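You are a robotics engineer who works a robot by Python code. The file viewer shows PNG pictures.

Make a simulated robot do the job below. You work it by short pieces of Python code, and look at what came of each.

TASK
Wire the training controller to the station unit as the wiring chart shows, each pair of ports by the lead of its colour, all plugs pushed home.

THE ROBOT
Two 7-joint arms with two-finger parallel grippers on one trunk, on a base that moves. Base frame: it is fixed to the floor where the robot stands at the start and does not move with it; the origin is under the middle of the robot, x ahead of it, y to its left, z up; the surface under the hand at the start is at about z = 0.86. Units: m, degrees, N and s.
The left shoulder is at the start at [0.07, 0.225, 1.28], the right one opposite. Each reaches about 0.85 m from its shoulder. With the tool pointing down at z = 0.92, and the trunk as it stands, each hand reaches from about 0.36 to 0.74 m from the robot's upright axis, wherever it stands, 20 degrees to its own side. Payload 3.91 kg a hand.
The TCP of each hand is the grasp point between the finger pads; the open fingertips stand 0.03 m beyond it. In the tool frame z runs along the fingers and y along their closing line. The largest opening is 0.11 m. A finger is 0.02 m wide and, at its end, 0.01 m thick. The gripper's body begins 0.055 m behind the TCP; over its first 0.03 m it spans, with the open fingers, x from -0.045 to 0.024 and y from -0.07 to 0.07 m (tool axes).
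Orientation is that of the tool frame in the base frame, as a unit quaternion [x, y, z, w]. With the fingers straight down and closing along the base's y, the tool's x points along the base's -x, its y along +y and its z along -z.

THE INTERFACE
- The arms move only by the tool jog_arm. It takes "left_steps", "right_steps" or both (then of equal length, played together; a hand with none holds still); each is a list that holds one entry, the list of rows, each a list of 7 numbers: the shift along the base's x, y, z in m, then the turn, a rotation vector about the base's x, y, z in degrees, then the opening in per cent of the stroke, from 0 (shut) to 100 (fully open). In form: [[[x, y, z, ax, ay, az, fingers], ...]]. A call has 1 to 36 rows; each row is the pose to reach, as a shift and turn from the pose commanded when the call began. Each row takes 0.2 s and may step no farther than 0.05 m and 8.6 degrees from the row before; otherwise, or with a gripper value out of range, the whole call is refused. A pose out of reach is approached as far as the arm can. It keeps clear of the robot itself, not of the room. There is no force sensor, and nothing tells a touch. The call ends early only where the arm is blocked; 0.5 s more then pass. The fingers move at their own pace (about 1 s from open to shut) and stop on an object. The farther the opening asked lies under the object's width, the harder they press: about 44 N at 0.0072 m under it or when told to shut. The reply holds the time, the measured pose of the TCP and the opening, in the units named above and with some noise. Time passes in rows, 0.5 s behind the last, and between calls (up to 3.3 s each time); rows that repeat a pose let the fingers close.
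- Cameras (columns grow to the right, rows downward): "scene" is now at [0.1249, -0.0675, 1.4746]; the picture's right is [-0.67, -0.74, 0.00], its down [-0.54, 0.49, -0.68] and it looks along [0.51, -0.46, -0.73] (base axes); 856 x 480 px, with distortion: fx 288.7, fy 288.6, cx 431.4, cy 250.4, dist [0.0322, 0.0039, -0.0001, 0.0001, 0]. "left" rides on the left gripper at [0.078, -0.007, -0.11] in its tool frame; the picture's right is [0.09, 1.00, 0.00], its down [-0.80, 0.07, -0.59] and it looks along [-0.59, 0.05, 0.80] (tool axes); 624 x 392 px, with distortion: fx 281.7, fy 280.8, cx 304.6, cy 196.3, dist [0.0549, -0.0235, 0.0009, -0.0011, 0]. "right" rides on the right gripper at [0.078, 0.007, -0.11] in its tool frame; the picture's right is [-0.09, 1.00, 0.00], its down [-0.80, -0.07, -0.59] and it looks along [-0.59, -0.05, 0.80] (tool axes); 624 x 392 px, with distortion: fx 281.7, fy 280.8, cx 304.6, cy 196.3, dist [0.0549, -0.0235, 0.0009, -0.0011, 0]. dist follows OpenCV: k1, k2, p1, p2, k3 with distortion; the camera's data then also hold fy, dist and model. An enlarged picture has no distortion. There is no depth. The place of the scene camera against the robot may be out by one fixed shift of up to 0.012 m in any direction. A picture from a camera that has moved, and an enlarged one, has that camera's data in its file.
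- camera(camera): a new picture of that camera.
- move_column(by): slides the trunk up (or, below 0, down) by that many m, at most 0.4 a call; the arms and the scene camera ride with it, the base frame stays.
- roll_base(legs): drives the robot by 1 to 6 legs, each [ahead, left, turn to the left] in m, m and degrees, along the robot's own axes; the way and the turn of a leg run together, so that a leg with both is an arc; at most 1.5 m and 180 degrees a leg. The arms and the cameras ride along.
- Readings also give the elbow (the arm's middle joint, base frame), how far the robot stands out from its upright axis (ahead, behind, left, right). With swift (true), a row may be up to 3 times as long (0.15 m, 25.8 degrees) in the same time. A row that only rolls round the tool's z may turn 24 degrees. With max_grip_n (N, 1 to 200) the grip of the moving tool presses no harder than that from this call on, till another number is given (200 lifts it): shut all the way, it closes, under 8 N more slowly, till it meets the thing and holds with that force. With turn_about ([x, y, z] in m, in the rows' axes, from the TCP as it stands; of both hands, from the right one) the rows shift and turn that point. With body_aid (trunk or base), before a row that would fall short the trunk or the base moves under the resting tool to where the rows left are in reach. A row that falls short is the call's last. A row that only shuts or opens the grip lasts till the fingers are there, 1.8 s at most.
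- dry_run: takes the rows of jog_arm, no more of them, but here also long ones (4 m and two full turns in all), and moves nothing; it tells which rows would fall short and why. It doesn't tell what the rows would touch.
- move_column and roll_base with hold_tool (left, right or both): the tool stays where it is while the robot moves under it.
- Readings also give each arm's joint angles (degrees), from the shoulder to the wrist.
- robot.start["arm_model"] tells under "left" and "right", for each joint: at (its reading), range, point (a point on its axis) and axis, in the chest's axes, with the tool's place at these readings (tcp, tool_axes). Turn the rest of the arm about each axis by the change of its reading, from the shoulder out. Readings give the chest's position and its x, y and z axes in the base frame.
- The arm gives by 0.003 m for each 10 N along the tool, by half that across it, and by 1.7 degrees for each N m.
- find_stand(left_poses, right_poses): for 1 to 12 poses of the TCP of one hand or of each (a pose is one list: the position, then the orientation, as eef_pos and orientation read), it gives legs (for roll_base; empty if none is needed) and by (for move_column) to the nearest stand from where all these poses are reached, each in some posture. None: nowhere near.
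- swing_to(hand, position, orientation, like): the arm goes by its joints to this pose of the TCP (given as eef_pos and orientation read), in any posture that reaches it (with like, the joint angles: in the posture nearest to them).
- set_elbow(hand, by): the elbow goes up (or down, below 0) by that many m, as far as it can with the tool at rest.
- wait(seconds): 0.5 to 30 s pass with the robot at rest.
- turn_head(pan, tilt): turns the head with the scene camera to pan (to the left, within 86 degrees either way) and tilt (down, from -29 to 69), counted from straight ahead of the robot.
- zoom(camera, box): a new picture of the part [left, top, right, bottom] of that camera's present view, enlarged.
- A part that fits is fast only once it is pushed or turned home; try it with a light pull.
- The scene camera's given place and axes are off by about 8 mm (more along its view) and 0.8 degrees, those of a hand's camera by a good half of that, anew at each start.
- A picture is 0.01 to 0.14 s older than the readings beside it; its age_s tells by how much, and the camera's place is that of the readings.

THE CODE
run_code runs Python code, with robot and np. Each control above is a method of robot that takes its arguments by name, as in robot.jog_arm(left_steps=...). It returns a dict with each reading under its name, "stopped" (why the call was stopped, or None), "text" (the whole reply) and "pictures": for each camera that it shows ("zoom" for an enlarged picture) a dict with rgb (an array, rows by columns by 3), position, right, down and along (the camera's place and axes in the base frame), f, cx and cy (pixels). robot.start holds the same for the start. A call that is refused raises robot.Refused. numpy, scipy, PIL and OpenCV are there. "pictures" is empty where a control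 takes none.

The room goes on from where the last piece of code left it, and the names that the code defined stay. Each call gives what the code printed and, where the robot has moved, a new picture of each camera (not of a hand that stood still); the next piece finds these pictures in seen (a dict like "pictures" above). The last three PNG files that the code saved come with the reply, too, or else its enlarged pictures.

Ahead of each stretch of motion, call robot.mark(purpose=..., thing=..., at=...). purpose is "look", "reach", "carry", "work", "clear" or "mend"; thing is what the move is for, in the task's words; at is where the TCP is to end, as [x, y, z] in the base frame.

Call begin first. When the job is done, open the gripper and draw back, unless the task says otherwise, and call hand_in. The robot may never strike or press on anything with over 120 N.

Request:
begin()

```text
The code runs in /workdir/runs/start0.
time_s: 0.0
left_eef_pos: [0.4366, -0.0829, 1.3197]
left_orientation: [-0.001, 1.0, 0.0, -0.001]
left_grip_width: 0.1101
left_joint angles: [164.4, -11.3, -138.1, 81.5, -11.8, 79.1, -148.5]
left_elbow: [0.1644, 0.1538, 1.5582]
right_eef_pos: [0.372, -0.4767, 1.2275]
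right_orientation: [0.0, 1.0, 0.001, -0.001]
right_grip_width: 0.11
right_joint angles: [4.8, 134.3, -3.2, 102.0, -81.8, 43.5, 102.1]
right_elbow: [0.0728, -0.437, 1.4888]
trunk travel left (down, up): [-0.775, 0.165]
robot x, y, heading: [0.0025, 0.0054, 0.3]
stands out: [0.487, 0.265, 0.287, 0.547]
chest position: [0.0034, -0.0041, 1.28]
chest axes: [[1.0, 0.0, -0.0029], [0.0, 1.0, 0.0024], [0.0029, -0.0024, 1.0]]
head pan, tilt: [-42.2, 46.7]
at 0 s; pictures: scene, right, left
```

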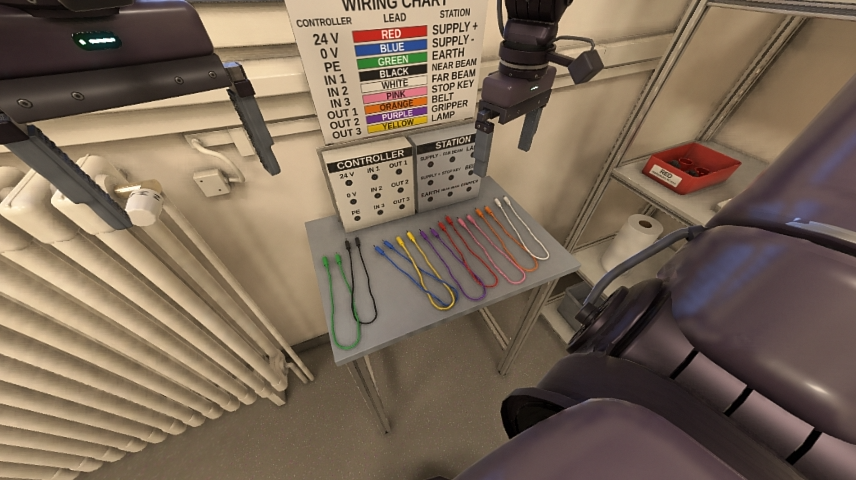

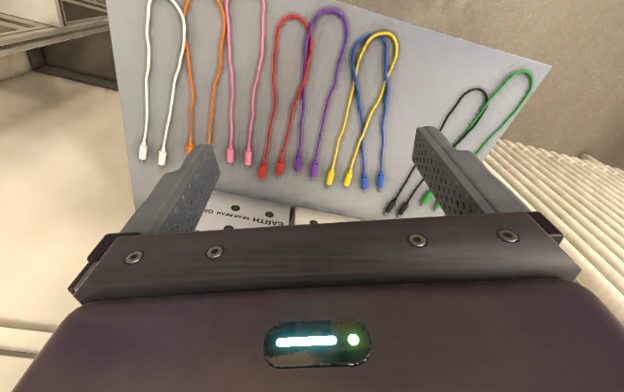

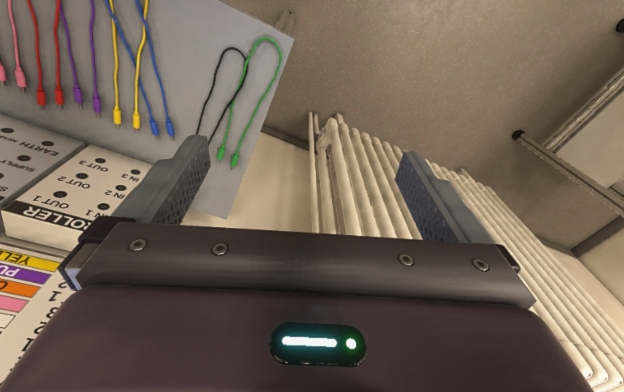

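```python
import json
print(robot.start.keys())
print(robot.start['text'] if 'text' in robot.start else '')
for k,v in robot.start['pictures'].items():
    print(k,{a:b for a,b in v.items() if a!='rgb'})
print(robot.start['arm_model'])
from PIL import Image
def Z(cam,box,name):
    r=robot.zoom(camera=cam,box=box)
    p=r['pictures']['zoom']
    Image.fromarray(p['rgb']).save(name)
    return p
z1=Z('scene',[280,0,500,150],'z1.png')
z2=Z('scene',[310,115,500,240],'z2.png')
z3=Z('scene',[300,180,590,370],'z3.png')
print({a:b for a,b in z2.items() if a!='rgb'}, z2['rgb'].shape)
```

```text
dict_keys(['stopped', 'text', 'time_s', 'left_eef_pos', 'left_orientation', 'left_grip_width', 'left_joint angles', 'left_elbow', 'right_eef_pos', 'right_orientation', 'right_grip_width', 'right_joint angles', 'right_elbow', 'trunk travel left (down, up)', 'robot x, y, heading', 'stands out', 'chest position', 'chest axes', 'head pan, tilt', 'pictures', 'arm_model'])
time_s: 0.0
left_eef_pos: [0.4366, -0.0829, 1.3197]
left_orientation: [-0.001, 1.0, 0.0, -0.001]
left_grip_width: 0.1101
left_joint angles: [164.4, -11.3, -138.1, 81.5, -11.8, 79.1, -148.5]
left_elbow: [0.1644, 0.1538, 1.5582]
right_eef_pos: [0.372, -0.4767, 1.2275]
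right_orientation: [0.0, 1.0, 0.001, -0.001]
right_grip_width: 0.11
right_joint angles: [4.8, 134.3, -3.2, 102.0, -81.8, 43.5, 102.1]
right_elbow: [0.0728, -0.437, 1.4888]
trunk travel left (down, up): [-0.775, 0.165]
robot x, y, heading: [0.0025, 0.0054, 0.3]
stands out: [0.487, 0.265, 0.287, 0.547]
chest position: [0.0034, -0.0041, 1.28]
chest axes: [[1.0, 0.0, -0.0029], [0.0, 1.0, 0.0024], [0.0029, -0.0024, 1.0]]
head pan, tilt: [-42.2, 46.7]
scene {'position': array([ 0.1249, -0.0675,  1.4746]), 'right': array([-6.720e-01, -7.405e-01,  2.000e-04]), 'down': array([-0.5412,  0.4909, -0.6828]), 'along': array([ 0.5055, -0.459 , -0.7306]), 'f': 288.7, 'cx': 431.4, 'cy': 250.4, 'fy': 288.6, 'dist': array([ 0.0322,  0.0039, -0.0001,  0.0001,  0.    ]), 'model': 'radial', 'age_s': 0.022}
right {'position': array([ 0.2924, -0.4706,  1.3381]), 'right': array([0.0885, 0.9961, 0.0018]), 'down': array([ 0.8015, -0.0723,  0.5936]), 'along': array([ 0.5914, -0.0511, -0.8047]), 'f': 281.7, 'cx': 304.6, 'cy': 196.3, 'fy': 280.8, 'dist': array([ 0.0549, -0.0235,  0.0009, -0.0011,  0.    ]), 'model': 'radial', 'age_s': 0.042}
left {'position': array([ 0.3579, -0.0902,  1.4287]), 'right': array([-8.93e-02,  9.96e-01,  5.00e-04]), 'down': array([0.8031, 0.0717, 0.5915]), 'along': array([ 0.5891,  0.0532, -0.8063]), 'f': 281.7, 'cx': 304.6, 'cy': 196.3, 'fy': 280.8, 'dist': array([ 0.0549, -0.0235,  0.0009, -0.0011,  0.    ]), 'model': 'radial', 'age_s': 0.035}
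{'left': {'at': [164.41, -11.25, -138.08, 81.54, -11.84, 79.1, -148.5], 'range': [[-66.0, 170.0], [-23.0, 147.0], [-147.0, 147.0], [2.0, 144.0], [-84.0, 84.0], [-115.0, 115.0], [-172.0, 172.0]], 'point': [[0.0663, 0.158, 0.0], [0.0663, 0.228, -0.0001], [0.0897, 0.2107, 0.085], [0.1582, 0.157, 0.2772], [0.3647, -0.0379, 0.2457], [0.4276, -0.0764, 0.2319], [0.4278, -0.0766, 0.1769]], 'axis': [[0.0, -1.0, 0.0024], [-0.964, 0.0006, 0.266], [-0.2609, 0.1929, -0.9459], [0.6826, 0.7297, -0.0394], [-0.1576, 0.0943, -0.983], [0.5217, 0.8531, -0.0018], [-0.0038, 0.0044, 1.0]], 'slides': [False, False, False, False, False, False, False], 'tcp': [0.4283, -0.0772, 0.0419], 'tool_axes': [[-1.0, -0.0009, -0.0038], [-0.0009, 1.0, -0.0044], [0.0038, -0.0044, -1.0]]}, 'right': {'at': [4.78, 134.32, -3.17, 101.99, -81.82, 43.54, 102.07], 'range': [[-66.0, 170.0], [-23.0, 147.0], [-147.0, 147.0], [2.0, 144.0], [-84.0, 84.0], [-115.0, 115.0], [-172.0, 172.0]], 'point': [[0.0663, -0.152, 0.0007], [0.0663, -0.222, 0.0009], [0.0608, -0.2862, 0.0637], [0.0681, -0.4369, 0.2112], [0.3529, -0.4195, 0.1967], [0.364, -0.4702, 0.1426], [0.3642, -0.4705, 0.0876]], 'axis': [[0.0, -1.0, 0.0024], [-0.9963, -0.0002, -0.0863], [-0.0603, -0.7138, 0.6977], [-0.0065, 0.6992, 0.7149], [0.1484, -0.7063, 0.6922], [0.9779, 0.2089, 0.0035], [0.0044, -0.0038, -1.0]], 'slides': [False, False, False, False, False, False, False], 'tcp': [0.3648, -0.471, -0.0474], 'tool_axes': [[-1.0, 0.0002, -0.0044], [0.0002, 1.0, -0.0038], [0.0044, -0.0038, -1.0]]}}
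{'position': array([ 0.1249, -0.0675,  1.4746]), 'right': array([-6.720e-01, -7.405e-01,  2.000e-04]), 'down': array([-0.5412,  0.4909, -0.6828]), 'along': array([ 0.5055, -0.459 , -0.7306]), 'f': 1114.6, 'cx': 528.8, 'cy': 519.0, 'age_s': 0.022} (479, 856, 3)
at 0 s; pictures: z1.png, z2.png, z3.png
```

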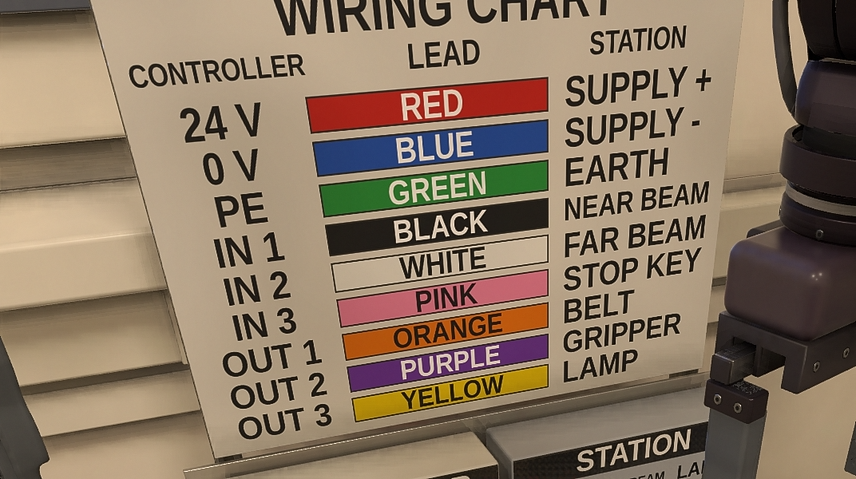

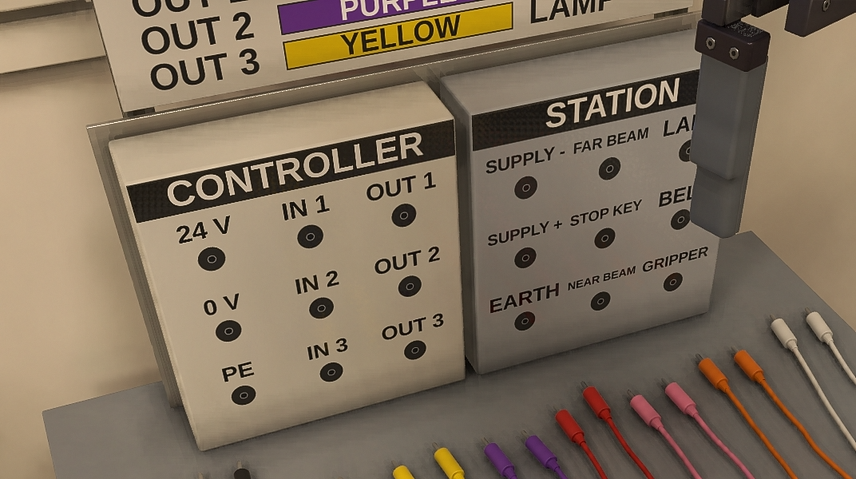

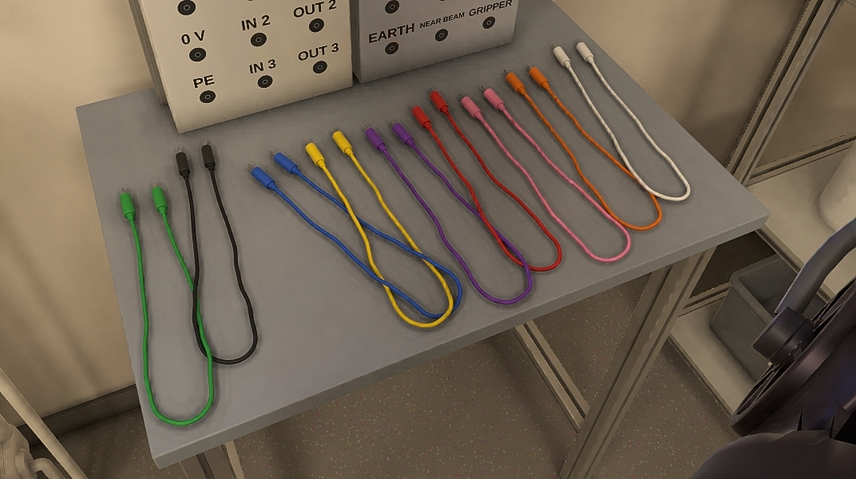

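```python
z4=Z('scene',[310,220,420,285],'z4.png')
z5=Z('right',[120,110,460,240],'z5.png')
z6=Z('left',[0,60,280,260],'z6.png')
for z in (z4,z5,z6): print({a:b for a,b in z.items() if a!='rgb'}, z['rgb'].shape)
```

```text
{'position': array([ 0.1249, -0.0675,  1.4746]), 'right': array([-6.720e-01, -7.405e-01,  2.000e-04]), 'down': array([-0.5412,  0.4909, -0.6828]), 'along': array([ 0.5055, -0.459 , -0.7306]), 'f': 2127.1, 'cx': 914.8, 'cy': 224.1, 'age_s': 0.022} (479, 856, 3)
{'position': array([ 0.2924, -0.4706,  1.3381]), 'right': array([0.0885, 0.9961, 0.0018]), 'down': array([ 0.8015, -0.0723,  0.5936]), 'along': array([ 0.5914, -0.0511, -0.8047]), 'f': 525.9, 'cx': 337.4, 'cy': 233.7, 'age_s': 0.042} (388, 624, 3)
{'position': array([ 0.3579, -0.0902,  1.4287]), 'right': array([-8.93e-02,  9.96e-01,  5.00e-04]), 'down': array([0.8031, 0.0717, 0.5915]), 'along': array([ 0.5891,  0.0532, -0.8063]), 'f': 549.8, 'cx': 615.9, 'cy': 264.0, 'age_s': 0.035} (388, 624, 3)
at 0 s; pictures: z4.png, z5.png, z6.png
```

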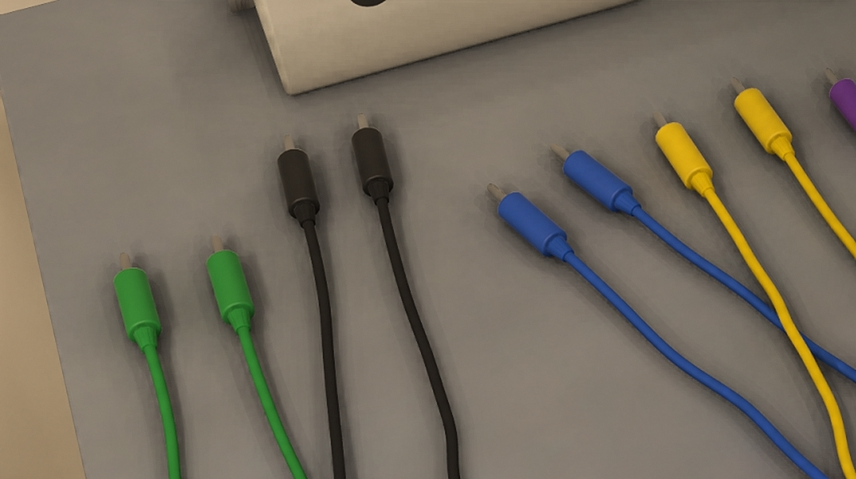

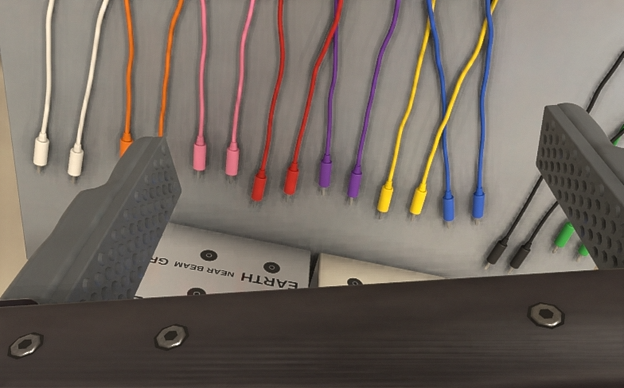

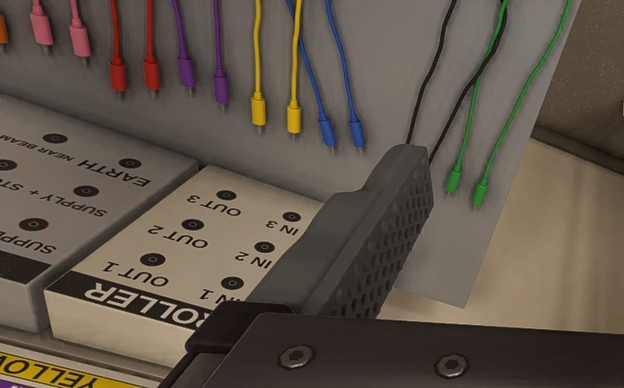

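```python
import cv2
np.set_printoptions(precision=4,suppress=True,linewidth=160)
def ray(p,u,v):
    if 'dist' in p and p.get('dist') is not None:
        K=np.array([[p['f'],0,p['cx']],[0,p.get('fy',p['f']),p['cy']],[0,0,1]])
        x,y=cv2.undistortPoints(np.array([[[u,v]]],float),K,np.array(p['dist'],float))[0,0]
    else:
        x,y=(u-p['cx'])/p['f'],(v-p['cy'])/p['f']
    d=x*np.array(p['right'])+y*np.array(p['down'])+np.array(p['along'])
    return np.array(p['position'],float),d/np.linalg.norm(d)
def proj(p,X):
    X=np.atleast_2d(X)-np.array(p['position'])
    c=np.stack([X@p['right'],X@p['down'],X@p['along']],1)
    if 'dist' in p and p.get('dist') is not None:
        K=np.array([[p['f'],0,p['cx']],[0,p.get('fy',p['f']),p['cy']],[0,0,1]])
        return cv2.projectPoints(c,np.zeros(3),np.zeros(3),K,np.array(p['dist'],float))[0][:,0]
    return np.stack([p['f']*c[:,0]/c[:,2]+p['cx'],p['f']*c[:,1]/c[:,2]+p['cy']],1)
def tri(obs):
    A=np.zeros((3,3));b=np.zeros(3);R=[]
    for p,u,v in obs:
        o,d=ray(p,u,v);M=np.eye(3)-np.outer(d,d);A+=M;b+=M@o;R.append((o,M))
    X=np.linalg.solve(A,b)
    return X,[round(float(np.linalg.norm(M@(X-o)))*1000,1) for o,M in R]
def onz(p,u,v,z):
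    o,d=ray(p,u,v);return o+d*(z-o[2])/d[2]
P={'OUT3':[(z2,415,350),(z6,226,195),(z5,355,283)],'OUT2':[(z2,409,286),(z6,192,225)],'OUT1':[(z2,403,215),(z6,152,260)],
'IN3':[(z2,331,371),(z6,291,217)],'IN2':[(z2,321,308),(z6,264,247)],'IN1':[(z2,310,236),(z6,232,283)],
'EARTH':[(z2,524,321),(z6,130,163),(z5,272,267)],'SUP+':[(z2,525,257),(z6,86,192)],'SUP-':[(z2,526,187),(z6,33,224)],'NEAR':[(z2,600,300),(z6,55,139),(z5,209,256)],
'green1':[(z4,136,300),(z6,479,192)],'green2':[(z4,230,281),(z6,454,179),(z5,565,235)],
'black1':[(z4,297,180),(z5,520,256)],'black2':[(z4,372,158),(z5,497,251)],
'blue1':[(z4,529,222),(z5,478,204),(z6,357,133)],'blue2':[(z4,595,180),(z5,448,208),(z6,327,132)],
'yel1':[(z4,683,155),(z5,418,200),(z6,294,119)],'yel2':[(z4,762,118),(z5,385,198),(z6,259,110)],
'wh1':[(z2,785,333),(z5,76,162)],'wh2':[(z2,820,326),(z5,41,151)]}
for k,o in P.items(): print(k,*tri(o))
for uv in [(76,107),(157,459),(770,212)]: print(onz(z3,*uv,0.86))
```

```text
OUT3 [ 0.6896 -0.4793  0.9109] [19.2, 6.7, 12.8]
OUT2 [ 0.6333 -0.4212  1.0409] [1.5, 1.5]
OUT1 [ 0.6317 -0.4196  1.0939] [3.0, 3.0]
IN3 [ 0.6474 -0.3629  0.9951] [1.0, 1.0]
IN2 [ 0.6444 -0.3606  1.0485] [0.1, 0.1]
IN1 [ 0.641  -0.3581  1.1022] [1.8, 1.8]
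EARTH [ 0.6578 -0.5658  0.9128] [18.8, 5.7, 13.4]
SUP+ [ 0.6164 -0.5079  1.0305] [3.6, 3.6]
SUP- [ 0.6144 -0.5065  1.0843] [5.1, 5.1]
NEAR [ 0.635  -0.6284  0.9153] [18.0, 5.2, 13.5]
green1 [ 0.6246 -0.1908  0.9611] [7.2, 7.2]
green2 [ 0.6709 -0.2416  0.8725] [19.5, 9.1, 10.9]
black1 [ 0.7162 -0.2848  0.8582] [15.2, 15.2]
black2 [ 0.7051 -0.3132  0.8596] [15.4, 15.4]
blue1 [ 0.6225 -0.3414  0.8719] [18.4, 12.1, 6.8]
blue2 [ 0.6242 -0.3734  0.8721] [17.9, 11.7, 6.7]
yel1 [ 0.6115 -0.4058  0.8725] [17.4, 12.2, 5.5]
yel2 [ 0.6048 -0.4404  0.8739] [17.7, 12.3, 5.7]
wh1 [ 0.5234 -0.7338  0.8981] [13.3, 13.3]
wh2 [ 0.5058 -0.7568  0.9045] [13.3, 13.3]
[ 0.9119 -0.2375  0.86  ]
[ 0.4438 -0.0856  0.86  ]
[ 0.2334 -0.7259  0.86  ]
at 0 s; pictures: none, as the robot has not moved
```

```python
for k,o in P.items():
    if len(o)==3:
        print(k,[ (tri([o[i],o[j]])) for i,j in ((0,1),(0,2),(1,2))])
S=robot.start['pictures']
for k in ['blue1','yel2']:
    for p,u,v in P[k]: print(k,onz(p,u,v,0.867))
print(ray(z5,385,198),ray(S['right'],330,177))
print(ray(z6,259,110),ray(S['left'],117,116))
print(ray(z4,762,118),ray(S['scene'],411,237))
```

```text
OUT3 [(array([ 0.6347, -0.4228,  0.9871]), [0.5, 0.5]), (array([ 0.7052, -0.4828,  0.899 ]), [15.4, 15.4]), (array([ 0.6862, -0.4855,  0.9006]), [2.1, 2.1])]
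EARTH [(array([ 0.6142, -0.5054,  0.9798]), [2.3, 2.3]), (array([ 0.6699, -0.5713,  0.9035]), [15.8, 15.8]), (array([ 0.6565, -0.5743,  0.899 ]), [2.4, 2.4])]
NEAR [(array([ 0.5999, -0.5685,  0.9738]), [3.6, 3.6]), (array([ 0.6431, -0.6335,  0.9097]), [15.6, 15.6]), (array([ 0.6356, -0.6394,  0.8985]), [2.4, 2.4])]
green2 [(array([ 0.615 , -0.2165,  0.9572]), [5.4, 5.4]), (array([ 0.6868, -0.2375,  0.8595]), [14.1, 14.1]), (array([ 0.6648, -0.2472,  0.8662]), [0.8, 0.8])]
blue1 [(array([ 0.6347, -0.3403,  0.8601]), [14.5, 14.5]), (array([ 0.5814, -0.307 ,  0.9456]), [3.5, 3.5]), (array([ 0.6173, -0.3469,  0.8644]), [2.4, 2.4])]
blue2 [(array([ 0.6367, -0.3733,  0.8599]), [14.1, 14.1]), (array([ 0.5835, -0.3358,  0.9442]), [3.0, 3.0]), (array([ 0.6192, -0.3789,  0.8646]), [2.1, 2.1])]
yel1 [(array([ 0.6215, -0.4066,  0.8629]), [14.4, 14.4]), (array([ 0.5755, -0.3668,  0.9402]), [1.7, 1.7]), (array([ 0.6075, -0.4112,  0.8632]), [2.6, 2.6])]
yel2 [(array([ 0.6142, -0.4422,  0.8655]), [14.7, 14.7]), (array([ 0.5691, -0.3969,  0.942 ]), [0.3, 0.3]), (array([ 0.6016, -0.4463,  0.8624]), [2.0, 2.0])]
blue1 [ 0.6476 -0.3382  0.867 ]
blue1 [ 0.6128 -0.3473  0.867 ]
blue1 [ 0.6186 -0.3468  0.867 ]
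yel2 [ 0.6315 -0.4428  0.867 ]
yel2 [ 0.5963 -0.4461  0.867 ]
yel2 [ 0.6018 -0.4446  0.867 ]
(array([ 0.2924, -0.4706,  1.3381]), array([ 0.5416,  0.0437, -0.8395])) (array([ 0.2924, -0.4706,  1.3381]), array([ 0.5409,  0.0434, -0.84  ]))
(array([ 0.3579, -0.0902,  1.4287]), array([ 0.3447, -0.5009, -0.7939])) (array([ 0.3579, -0.0902,  1.4287]), array([ 0.3446, -0.5018, -0.7934]))
(array([ 0.1249, -0.0675,  1.4746]), array([ 0.5786, -0.4287, -0.6939])) (array([ 0.1249, -0.0675,  1.4746]), array([ 0.576 , -0.428 , -0.6964]))
at 0 s; pictures: none, as the robot has not moved
```

```python
za=Z('scene',[330,150,420,230],'za.png')
zb=Z('scene',[410,140,500,215],'zb.png')
zc=Z('right',[230,140,400,235],'zc.png')
for z in (za,zb,zc): print({a:b for a,b in z.items() if a in('f','cx','cy')}, z['rgb'].shape)
```

```text
{'f': 1735.2, 'cx': 765.5, 'cy': 601.1} (479, 856, 3)
{'f': 1854.9, 'cx': 276.7, 'cy': 705.9} (479, 856, 3)
{'f': 1039.3, 'cx': 273.7, 'cy': 226.5} (388, 624, 3)
at 0 s; pictures: za.png, zb.png, zc.png
```

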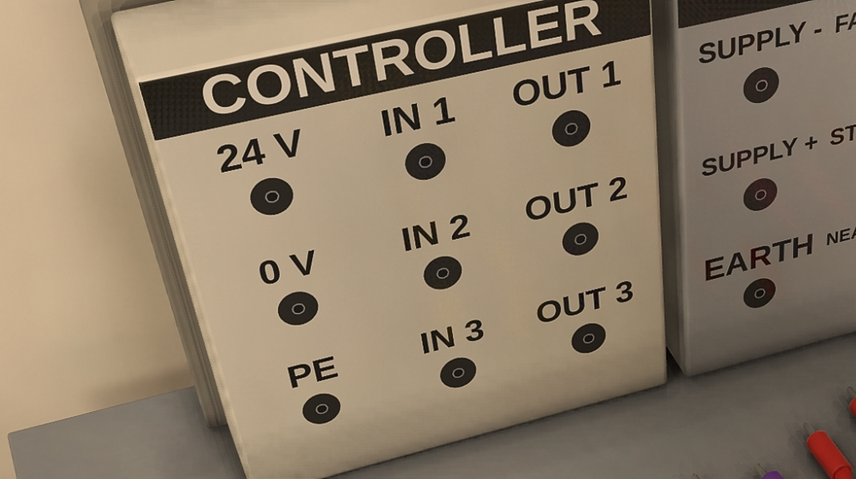

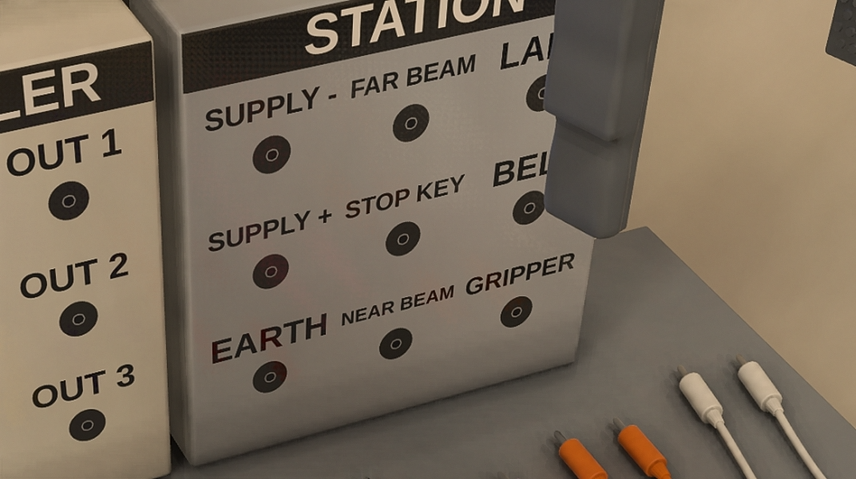

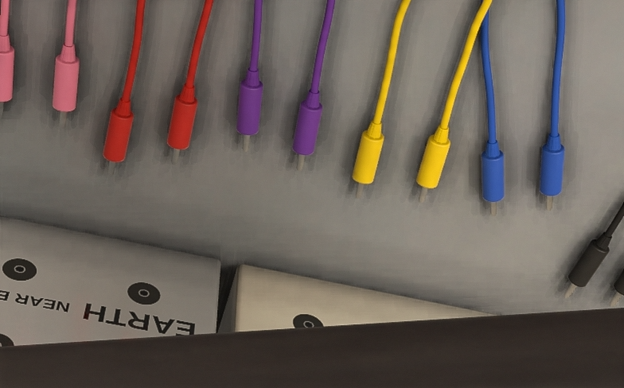

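```python
from scipy.optimize import least_squares
from scipy.spatial.transform import Rotation as Rot
from scipy import ndimage as ndi
def disc(p,u,v,r=28,dbg=False):
    im=p['rgb'].astype(float).mean(2); u0,v0=int(round(u)),int(round(v))
    x0,y0=max(u0-r,0),max(v0-r,0)
    sub=im[y0:v0+r+1,x0:u0+r+1]
    s=6
    big=cv2.resize(sub,None,fx=s,fy=s,interpolation=cv2.INTER_CUBIC)
    lo,hi=np.percentile(big,4),np.percentile(big,75)
    m=ndi.binary_fill_holes(big<(lo+hi)/2)
    lab,n=ndi.label(m); l=lab[int((v-y0+.5)*s),int((u-x0+.5)*s)]
    if l==0: return None
    c=max(cv2.findContours((lab==l).astype(np.uint8),cv2.RETR_EXTERNAL,cv2.CHAIN_APPROX_NONE)[0],key=len)
    (cx,cy),(a,b),ang=cv2.fitEllipse(c)
    fill=(lab==l).sum()/(np.pi*a*b/4)
    return (cx+.5)/s-.5+x0,(cy+.5)/s-.5+y0,a/s,b/s,fill
# ports: (panel,col,row) row 0 = bottom
NAME={'PE':(0,0,0),'0V':(0,0,1),'24V':(0,0,2),'IN3':(0,1,0),'IN2':(0,1,1),'IN1':(0,1,2),'OUT3':(0,2,0),'OUT2':(0,2,1),'OUT1':(0,2,2),
'EARTH':(1,0,0),'SUP+':(1,0,1),'SUP-':(1,0,2),'NEAR':(1,1,0),'STOP':(1,1,1),'FAR':(1,1,2),'GRIPPER':(1,2,0),'BELT':(1,2,1),'LAMP':(1,2,2)}
raw=[('s',za,'24V',271,196),('s',za,'0V',297,308),('s',za,'PE',321,409),('s',za,'IN1',425,161),('s',za,'IN2',442,272),('s',za,'IN3',458,372),('s',za,'OUT1',571,128),('s',za,'OUT2',580,239),('s',za,'OUT3',588,338),
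('s',zb,'SUP-',271,154),('s',zb,'SUP+',270,271),('s',zb,'EARTH',269,377),('s',zb,'FAR',411,122),('s',zb,'STOP',403,238),('s',zb,'NEAR',395,343),('s',zb,'GRIPPER',516,312),
('r',zc,'EARTH',143,293),('r',zc,'NEAR',19,269),
('l',z6,'OUT3',226,195),('l',z6,'OUT2',192,225),('l',z6,'OUT1',152,260),('l',z6,'IN3',291,217),('l',z6,'IN2',264,247),('l',z6,'IN1',232,283),('l',z6,'EARTH',130,163),('l',z6,'SUP+',86,192),('l',z6,'SUP-',33,224),('l',z6,'NEAR',55,139)]
pobs=[]
for c,p,n,u,v in raw:
    d=disc(p,u,v,28 if c=='s' else 20)
    print(c,n,np.array(d) if d else None)
    if d and abs(d[0]-u)<2 and abs(d[1]-v)<2: u,v=d[:2]
    pobs.append((c,p,n,u,v))
gobs=[('s',z4,'g1',136,297),('l',z6,'g1',479,194),('s',z4,'g2',230,279),('l',z6,'g2',453,181),('s',z4,'k1',297,178),('r',z5,'k1',520,257),('s',z4,'k2',372,156),('r',zc,'k2',588,266),
('s',z4,'b1',529,221),('r',zc,'b1',551,171),('l',z6,'b1',357,134),('s',z4,'b2',595,179),('r',zc,'b2',492,177),('l',z6,'b2',327,133),
('s',z4,'y1',683,154),('r',zc,'y1',433,163),('l',z6,'y1',294,120),('s',z4,'y2',762,118),('r',zc,'y2',368,159),('l',z6,'y2',259,111),
('s',z2,'v1',499,458),('r',zc,'v1',307,130),('l',z6,'v1',221,89),('s',z2,'v2',541,450),('r',zc,'v2',249,109),('l',z6,'v2',186,73),
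('s',z2,'r1',569,425),('r',zc,'r1',182,124),('l',z6,'r1',152,75),('s',z2,'r2',596,401),('r',zc,'r2',118,136),('l',z6,'r2',118,77),
('s',z2,'p1',645,409),('r',zc,'p1',66,85),('l',z6,'p1',81,41),('s',z2,'p2',680,397),('r',z5,'p2',199,158),('l',z6,'p2',43,29),
('s',zb,'o1',579,461),('s',zb,'o2',640,447),('r',z5,'o2',125,148),('s',zb,'w1',700,396),('r',z5,'w1',76,163),('s',zb,'w2',759,383),('r',z5,'w2',41,152)]
G=sorted(set(o[2] for o in gobs))
def adj(p,e):
    R=Rot.from_rotvec(e[3:6]).as_matrix()
    q=dict(p);q['position']=np.array(p['position'])+e[:3]
    for k in('right','down','along'): q[k]=R@np.array(p[k])
    return q
def portpos(g,n):
    x,y,z,yaw,du,dz,off,tilt=g
    a,c,r=NAME[n]
    N_=np.array([np.cos(yaw),np.sin(yaw),0]);U_=np.array([np.sin(yaw),-np.cos(yaw),0])
    return np.array([x,y,z])+U_*((a-.5)*off+(c-1)*du)+r*dz*(np.array([0,0,np.cos(tilt)])+N_*np.sin(tilt))
def res(x):
    E={'s':x[0:6],'r':x[6:12],'l':x[12:18]};g=x[18:26];zp=x[26];xy=x[27:].reshape(-1,2)
    r=[]
    for c,p,n,u,v in pobs: r+=list((proj(adj(p,E[c]),portpos(g,n))[0]-[u,v])/0.6)
    for c,p,n,u,v in gobs: r+=list((proj(adj(p,E[c]),np.r_[xy[G.index(n)],zp])[0]-[u,v])/1.5)
    r+=list(E['s'][:3]/.012)+list(E['s'][3:]/.01)
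    for c in 'rl': r+=list(E[c][:3]/.003)+list(E[c][3:]/.006)
    return np.array(r)
x0=np.r_[np.zeros(18),.67,-.53,.9,np.radians(-18),.07,.06,.23,0,.866,np.array([onz([o for o in gobs if o[2]==n][0][1],*[o for o in gobs if o[2]==n][0][3:],.866)[:2] for n in G]).ravel()]
s0=least_squares(res,x0,loss='soft_l1');x=s0.x
print('cost',s0.cost,'\nscene',x[:3],np.degrees(x[3:6]),'\nr',x[6:9],np.degrees(x[9:12]),'\nl',x[12:15],np.degrees(x[15:18]))
g0=x[18:26];print('grid',g0,np.degrees(g0[[3,7]]),'plug z',x[26])
Es=x[:6]
N=np.array([np.cos(g0[3]),np.sin(g0[3]),0]);U=np.array([np.sin(g0[3]),-np.cos(g0[3]),0]);O=np.r_[g0[:2],0]
PL={n:np.r_[x[27+2*i:29+2*i],x[26]] for i,n in enumerate(G)}
for n in sorted(G,key=lambda n:(PL[n]-O)@U): print(n,PL[n],'u %.3f n %.3f'%((PL[n]-O)@U,(PL[n]-O)@N))
for n in NAME: print(n,portpos(g0,n),'u %.3f'%((portpos(g0,n)-O)@U))
```

```text
s 24V [271.2593 195.9552  36.5583  42.7144   1.0075]
s 0V [297.5686 307.9618  32.5808  40.3892   1.0082]
s PE [321.0334 408.2416  29.2034  38.2109   1.0089]
s IN1 [424.9122 161.0427  35.3991  40.9557   1.0075]
s IN2 [442.2693 272.3177  31.5605  38.7732   1.0085]
s IN3 [457.7321 372.1518  28.2402  36.8208   1.0091]
s OUT1 [570.732  127.9384  33.6548  39.9825   1.0078]
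s OUT2 [579.9211 238.4232  30.2714  37.7832   1.0086]
s OUT3 [588.1532 337.7473  27.2195  35.7983   1.0097]
s SUP- [271.1841 154.1497  33.1115  42.0814   1.0076]
s SUP+ [270.2043 271.0395  30.0573  39.5955   1.0083]
s EARTH [269.3893 376.446   27.2826  37.3723   1.0091]
s FAR [410.4528 122.5162  31.0265  41.8127   1.008 ]
s STOP [402.4981 238.3971  28.3632  39.2169   1.0086]
s NEAR [395.3151 343.1978  25.9164  37.014    1.0092]
s GRIPPER [515.8637 311.361   24.496   36.7618   1.0093]
r EARTH [143.4336 293.0606  21.2584  32.6806   1.0114]
r NEAR [ 19.057  269.1449  21.5312  34.0388   1.0111]
l OUT3 [225.9251 194.7768   9.5936  19.9601   1.024 ]
l OUT2 [192.2598 224.2274  11.0515  22.2958   1.0211]
l OUT1 [152.2263 259.2239  12.847   25.2255   1.0179]
l IN3 [291.3147 216.3979   9.582   18.2739   1.0243]
l IN2 [264.1451 246.8097  10.9729  20.2062   1.0212]
l IN1 [231.9319 282.7763  12.8683  22.727    1.0186]
l EARTH [129.5757 162.9054   9.6095  22.45     1.0241]
l SUP+ [ 85.748  190.7303  11.0641  25.4799   1.0208]
l SUP- [ 33.2432 224.08    12.7494  29.5035   1.0177]
l NEAR [ 54.7007 138.0936   9.5559  24.8687   1.0238]
cost 14.086384749422447 
scene [ 0.0036 -0.0113 -0.023 ] [-0.2078  0.7746 -0.8685] 
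r [ 0.0016 -0.0002 -0.001 ] [-0.3176 -0.0346  0.1374] 
l [-0.002   0.0007  0.002 ] [ 0.0552  0.1161 -0.1154]
grid [ 0.6698 -0.5311  0.9008 -0.3333  0.0678  0.0595  0.229   0.0086] [-19.0986   0.4954] plug z 0.8632439697273103
g1 [ 0.6834 -0.2212  0.8632] u -0.297 n -0.089
g2 [ 0.6681 -0.2506  0.8632] u -0.264 n -0.093
k1 [ 0.6957 -0.2961  0.8632] u -0.231 n -0.052
k2 [ 0.6865 -0.3236  0.8632] u -0.202 n -0.052
b1 [ 0.6182 -0.3485  0.8632] u -0.156 n -0.109
b2 [ 0.6193 -0.3802  0.8632] u -0.126 n -0.097
y1 [ 0.6071 -0.413   0.8632] u -0.091 n -0.098
y2 [ 0.6015 -0.4482  0.8632] u -0.056 n -0.092
v1 [ 0.5806 -0.4797  0.8632] u -0.019 n -0.101
v2 [ 0.5656 -0.5091  0.8632] u 0.013 n -0.106
r1 [ 0.5715 -0.5451  0.8632] u 0.045 n -0.088
r2 [ 0.5763 -0.5802  0.8632] u 0.077 n -0.072
p1 [ 0.5435 -0.6016  0.8632] u 0.108 n -0.096
p2 [ 0.5352 -0.6335  0.8632] u 0.141 n -0.094
o1 [ 0.5385 -0.6758  0.8632] u 0.180 n -0.077
o2 [ 0.5246 -0.7066  0.8632] u 0.213 n -0.080
w1 [ 0.5306 -0.7611  0.8632] u 0.263 n -0.056
w2 [ 0.5164 -0.7921  0.8632] u 0.297 n -0.060
PE [ 0.7295 -0.3588  0.9008] u -0.182
0V [ 0.7299 -0.359   0.9603] u -0.182
24V [ 0.7304 -0.3592  1.0198] u -0.182
IN3 [ 0.7073 -0.4229  0.9008] u -0.115
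IN2 [ 0.7078 -0.4231  0.9603] u -0.115
IN1 [ 0.7082 -0.4233  1.0198] u -0.115
OUT3 [ 0.6851 -0.487   0.9008] u -0.047
OUT2 [ 0.6856 -0.4872  0.9603] u -0.047
OUT1 [ 0.686  -0.4873  1.0198] u -0.047
EARTH [ 0.6545 -0.5752  0.9008] u 0.047
SUP+ [ 0.655  -0.5754  0.9603] u 0.047
SUP- [ 0.6555 -0.5756  1.0198] u 0.047
NEAR [ 0.6323 -0.6393  0.9008] u 0.115
STOP [ 0.6328 -0.6395  0.9603] u 0.115
FAR [ 0.6333 -0.6397  1.0198] u 0.115
GRIPPER [ 0.6101 -0.7034  0.9008] u 0.182
BELT [ 0.6106 -0.7036  0.9603] u 0.182
LAMP [ 0.6111 -0.7037  1.0198] u 0.182
at 0 s; pictures: none, as the robot has not moved
```

```python
def T(u,n,z): return O+U*u+N*n+np.array([0,0,z])
def toT(X): X=np.array(X)-O; return np.array([X@U,X@N,X[2]])
def topdown(p,z=0.861,ur=(-.36,.36),nr=(-.44,.02),s=1700):
    us=np.arange(ur[0],ur[1],1/s);ns=np.arange(nr[1],nr[0],-1/s)
    uu,nn=np.meshgrid(us,ns)
    X=O+uu.reshape(-1,1)*U+nn.reshape(-1,1)*N+[0,0,z]
    px=proj(p,X).astype(np.float32).reshape(len(ns),len(us),2)
    return cv2.remap(p['rgb'],px[...,0],px[...,1],cv2.INTER_CUBIC)
Image.fromarray(topdown(adj(z3,Es))).save('td.png')
zd=Z('scene',[400,255,510,315],'zd.png')
ze=Z('right',[250,0,420,110],'ze.png')
```

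```text
at 0 s; pictures: td.png, zd.png, ze.png
```

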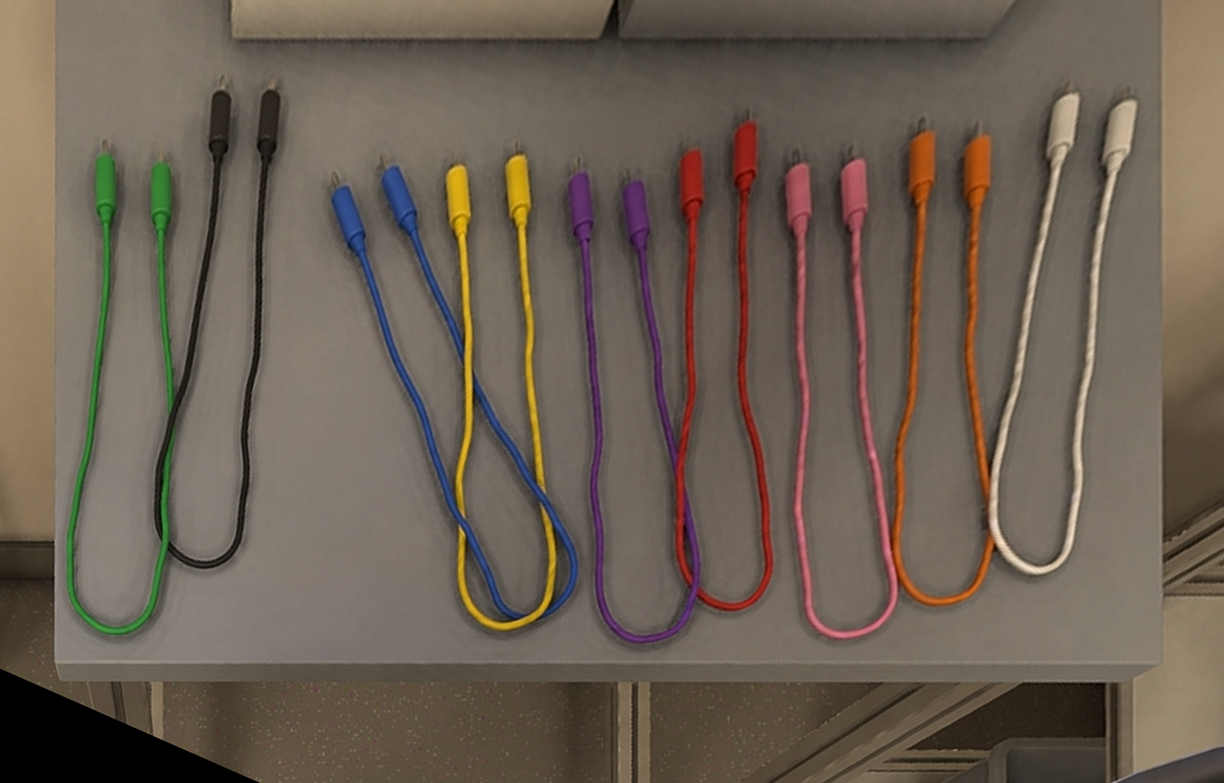

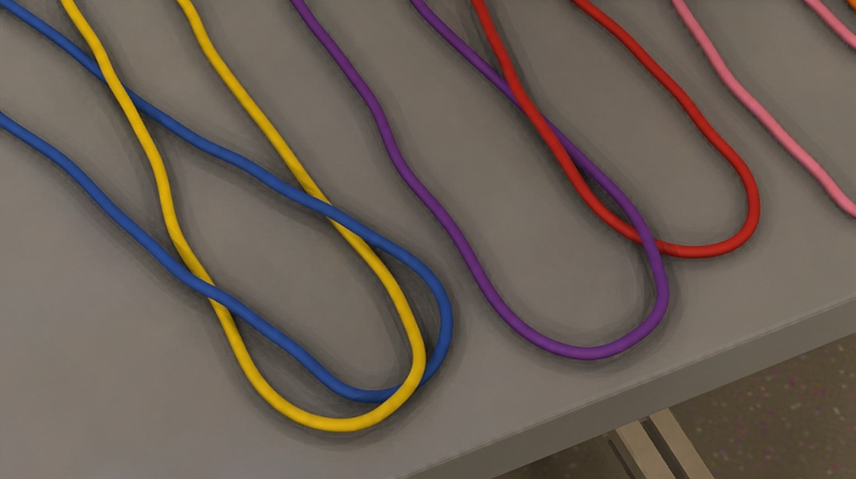

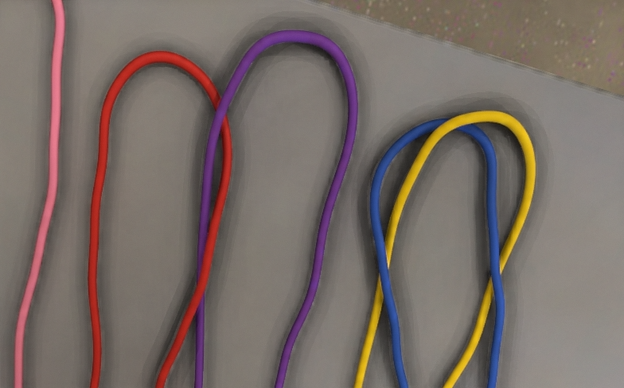

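```python
Zv=np.array([0,0,1.])
def Rtool(yaw=0.,th=45.,roll=0.):
    # yaw: plug heading, degrees to the left of the panel normal
    n=Rot.from_rotvec(Zv*np.radians(yaw)).apply(N);t=np.radians(th)
    z=n*np.sin(t)-Zv*np.cos(t);x=n*np.cos(t)+Zv*np.sin(t)
    return np.stack([x,np.cross(z,x),z],1)
def quat(R): return Rot.from_matrix(R).as_quat()
GP=np.array([-0.0058,0,0.0258])
def pose(X,R): return [float(a) for a in np.r_[X-R@GP,quat(R)]]
R45=Rtool()
for nm,ps in {'plugs':[pose(PL[k],R45) for k in ('g1','k1','y2','o2','w1','w2')],'ports':[pose(portpos(g0,k)-N*.018,R45) for k in('PE','24V','GRIPPER','LAMP')]}.items():
    print(nm,robot.find_stand(right_poses=ps)['text'])
AM=robot.start['arm_model']['right']
def fk(q,AM=AM):
    R=np.eye(3);t=np.zeros(3);pts=[]
    for i in range(7):
        a=np.array(AM['axis'][i]);p=np.array(AM['point'][i]);pts.append(R@p+t)
        Ri=Rot.from_rotvec(a/np.linalg.norm(a)*np.radians(q[i]-AM['at'][i])).as_matrix()
        t=R@(p-Ri@p)+t;R=R@Ri
    return R@np.array(AM['tcp'])+t,R@np.array(AM['tool_axes']).T,np.array(pts)
lo,hi=np.array(AM['range']).T
def ik(X,R,q0,chest=np.array([0.0034,-0.0041,1.28]),w=1e-5):
    f=lambda q:np.r_[fk(q)[0]+chest-X,0.2*Rot.from_matrix(fk(q)[1]@R.T).as_rotvec(),w*(q-q0)]
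    s=least_squares(f,np.clip(q0,lo+1.1,hi-1.1),bounds=(lo+1,hi-1));return s.x,np.linalg.norm(s.fun[:6]),fk(s.x)[2][3]+chest
for q0 in ([4.8,134.3,-3.2,102,-81.8,43.5,-78],[30,60,-20,60,0,0,-70],[30,60,-20,60,0,0,70]):
  print(q0)
  for k in ('g1','y2','w2'):
    print(k,*ik(PL[k]-R45@GP,R45,np.array(q0,float)))
  for k in ('24V','OUT3','LAMP'):
    print(k,*ik(portpos(g0,k)-N*.018-R45@GP,R45,np.array(q0,float)))
```

```text
plugs legs: [[0.075, -0.075, 0.0]]
by: -0.1
ports legs: [[0.075, -0.075, 0.0]]
by: 0.0
[4.8, 134.3, -3.2, 102, -81.8, 43.5, -78]
g1 [-65.     146.      26.0192  98.3521 -16.8728 -22.1101 -18.7902] 0.10539771558239093 [ 0.3069 -0.3864  1.373 ]
y2 [ 19.3426  61.1226 -36.915   87.8211 -21.9533 -37.1118 -91.7742] 6.264888732658626e-06 [ 0.1366 -0.4834  1.1404]
w2 [ 48.882   60.8045 -73.5564  15.6634 -19.8584  27.9804 -98.6521] 4.609127531147983e-05 [ 0.1965 -0.4789  1.1788]
24V [-62.4096 145.9583  32.2112  81.2653 -33.4148 -12.9716 -23.002 ] 4.048912343053962e-06 [ 0.3029 -0.3849  1.3849]
OUT3 [-65.     146.       1.383   80.7391  -2.1504 -12.0506 -18.2823] 0.025157577558541984 [ 0.3036 -0.3932  1.3692]
LAMP [  39.1435   72.6952  -27.845    56.8233  -47.5662   -9.9402 -105.5093] 8.350402988678763e-06 [ 0.1455 -0.5099  1.2168]
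[30, 60, -20, 60, 0, 0, -70]
g1 [ 41.1256  31.5966 -56.2418  76.185  -16.2337 -58.6925 -93.9185] 2.7883113569055288e-06 [ 0.2524 -0.3696  1.09  ]
y2 [ 22.1559  62.5607 -41.1906  87.844  -21.6763 -36.4994 -89.3646] 1.9914620245039137e-06 [ 0.1405 -0.4866  1.1485]
w2 [ 48.9051  61.7666 -76.955   17.5766 -17.3003  28.105  -94.7427] 2.0369288442747895e-05 [ 0.1928 -0.4815  1.1807]
24V [ 52.1165  43.3714 -39.2579  77.7518 -52.0391 -52.7274 -82.4311] 3.89546328883125e-06 [ 0.2585 -0.4233  1.1548]
OUT3 [ 36.5372  55.9067 -41.8687  72.4371 -30.2564 -32.5056 -94.5147] 2.0406440230098105e-06 [ 0.1887 -0.4674  1.1467]
LAMP [  42.6334   74.2319  -34.5776   57.291   -46.139    -7.8332 -102.788 ] 4.663378353543332e-06 [ 0.1445 -0.5119  1.2249]
[30, 60, -20, 60, 0, 0, 70]
g1 [ 23.4464 -21.9996  10.9794  73.381   37.5492 -37.5036 148.496 ] 2.486135812733085e-06 [ 0.1996 -0.1179  1.0323]
y2 [ 24.2197 -17.5187  46.8965  88.5449  10.2422 -52.5249 136.0746] 4.995102032509043e-06 [ 0.202  -0.1504  1.0217]
w2 [ 44.3405  40.7734  78.4646  21.5225  -6.3339 -48.5619 118.602 ] 3.876114279028523e-06 [ 0.2228 -0.4373  1.1313]
24V [ 41.8442 -12.7284  19.4405  78.3098  49.5639 -57.7663 127.3947] 2.347178248573255e-06 [ 0.2805 -0.167   1.0748]
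OUT3 [ 37.1366  -9.0675  46.6459  73.981   17.5926 -52.0235 131.4525] 3.7099866885637966e-06 [ 0.2615 -0.1938  1.0516]
LAMP [ 56.0716  16.5899  61.0398  61.9811  26.9052 -68.5591 104.9332] 3.254939906855442e-06 [ 0.3099 -0.3289  1.1321]
at 0 s; pictures: scene
```

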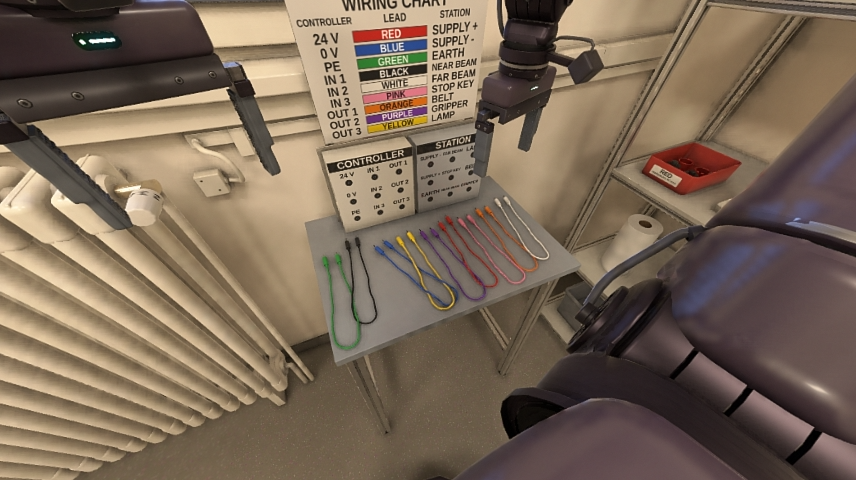

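```python
sc=adj(S['scene'],Es)
for nm,uv in {'legL':(386,431),'legR':(501,373),'radiator':(285,403),'pipe':(311,380)}.items(): print(nm,onz(sc,*uv,0),toT(onz(sc,*uv,0)))
for zz in (0.1,0.3,0.6,0.9,1.1): print(zz,onz(sc,503,405,zz),onz(sc,570,345,zz))
zf=Z('scene',[340,260,660,480],'zf.png')
def rowsto(X0,R0,X1,R1,g,n):
    rv=Rot.from_matrix(R1@R0.T).as_rotvec()
    return [[*map(float,(X1-X0)*k/n),*map(float,np.degrees(rv)*k/n),g] for k in range(1,n+1)]
R0=Rot.from_quat(robot.start['right_orientation']).as_matrix();X0=np.array(robot.start['right_eef_pos'])
print(np.degrees(Rot.from_matrix(R45@R0.T).as_rotvec()))
print(robot.dry_run(right_steps=[rowsto(X0,R0,PL['y2']-R45@GP+[0,0,.1],R45,30,24)])['text'])
```

```text
legL [ 0.4543 -0.1406  0.    ] [-0.2985 -0.3314  0.    ]
legR [ 0.2658 -0.6982  0.    ] [ 0.2901 -0.3271  0.    ]
radiator [0.8544 0.1241 0.    ] [-0.6795 -0.0399  0.    ]
pipe [ 0.8663 -0.0062  0.    ] [-0.5603  0.0139  0.    ]
0.1 [ 0.17   -0.5558  0.1   ] [ 0.1118 -1.011   0.1   ]
0.3 [ 0.1639 -0.4852  0.3   ] [ 0.1143 -0.8731  0.3   ]
0.6 [ 0.1547 -0.3793  0.6   ] [ 0.118  -0.6661  0.6   ]
0.9 [ 0.1455 -0.2735  0.9   ] [ 0.1217 -0.4592  0.9   ]
1.1 [ 0.1393 -0.2029  1.1   ] [ 0.1242 -0.3213  1.1   ]
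[-61.8932  10.2581 149.7964]
every row is in reach
at 0 s; pictures: scene, zf.png
```

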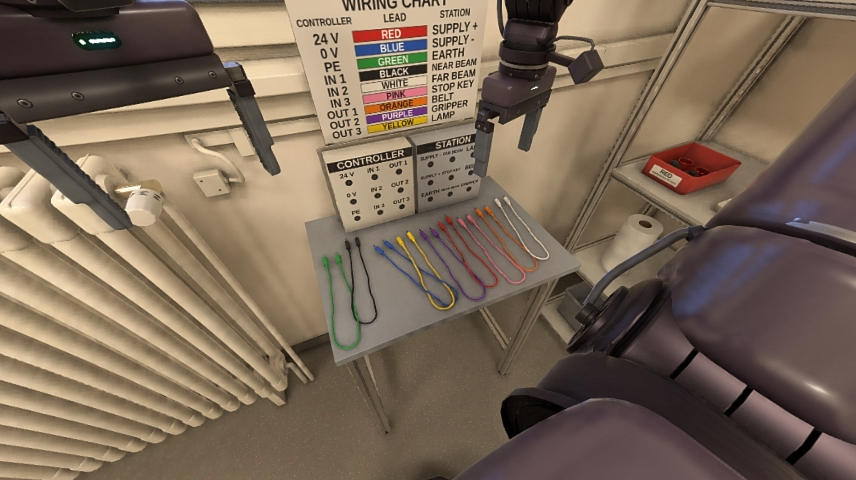

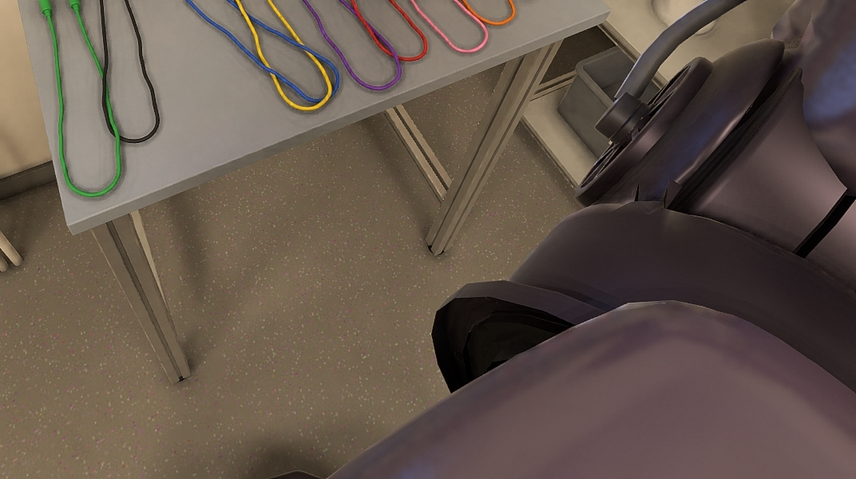

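```python
robot.mark(purpose='reach',thing='the leads and ports',at=[0.447,-0.552,1.228])
r=robot.roll_base(legs=[[0.075,-0.075,0]])
print(r['text'])
for nm,ps in {'plugs':[pose(PL[k],R45) for k in ('g1','k1','y2','o2','w1','w2')],'ports':[pose(portpos(g0,k)-N*.018,R45) for k in('PE','24V','GRIPPER','LAMP')]}.items():
    print(nm,robot.find_stand(right_poses=ps)['text'])
```

```text
time_s: 1.8
left_eef_pos: [0.5111, -0.1606, 1.3196]
left_orientation: [0.0, 1.0, 0.001, -0.002]
left_grip_width: 0.1101
left_joint angles: [164.6, -11.2, -138.0, 81.7, -11.8, 79.2, -148.5]
left_elbow: [0.2375, 0.0791, 1.5578]
right_eef_pos: [0.4461, -0.5541, 1.2263]
right_orientation: [0.001, 1.0, 0.002, -0.002]
right_grip_width: 0.11
right_joint angles: [5.0, 134.3, -3.2, 102.2, -82.0, 43.6, 102.1]
right_elbow: [0.1453, -0.5155, 1.4929]
trunk travel left (down, up): [-0.775, 0.165]
robot x, y, heading: [0.0706, -0.0766, -0.2]
stands out: [0.489, 0.265, 0.284, 0.549]
chest position: [0.0797, -0.0801, 1.28]
chest axes: [[1.0, -0.001, -0.0049], [0.001, 1.0, 0.0044], [0.0049, -0.0044, 1.0]]
head pan, tilt: [-42.2, 46.7]
plugs legs: []
by: -0.1
ports legs: []
by: 0.0
at 2 s; pictures: scene, right, left
```

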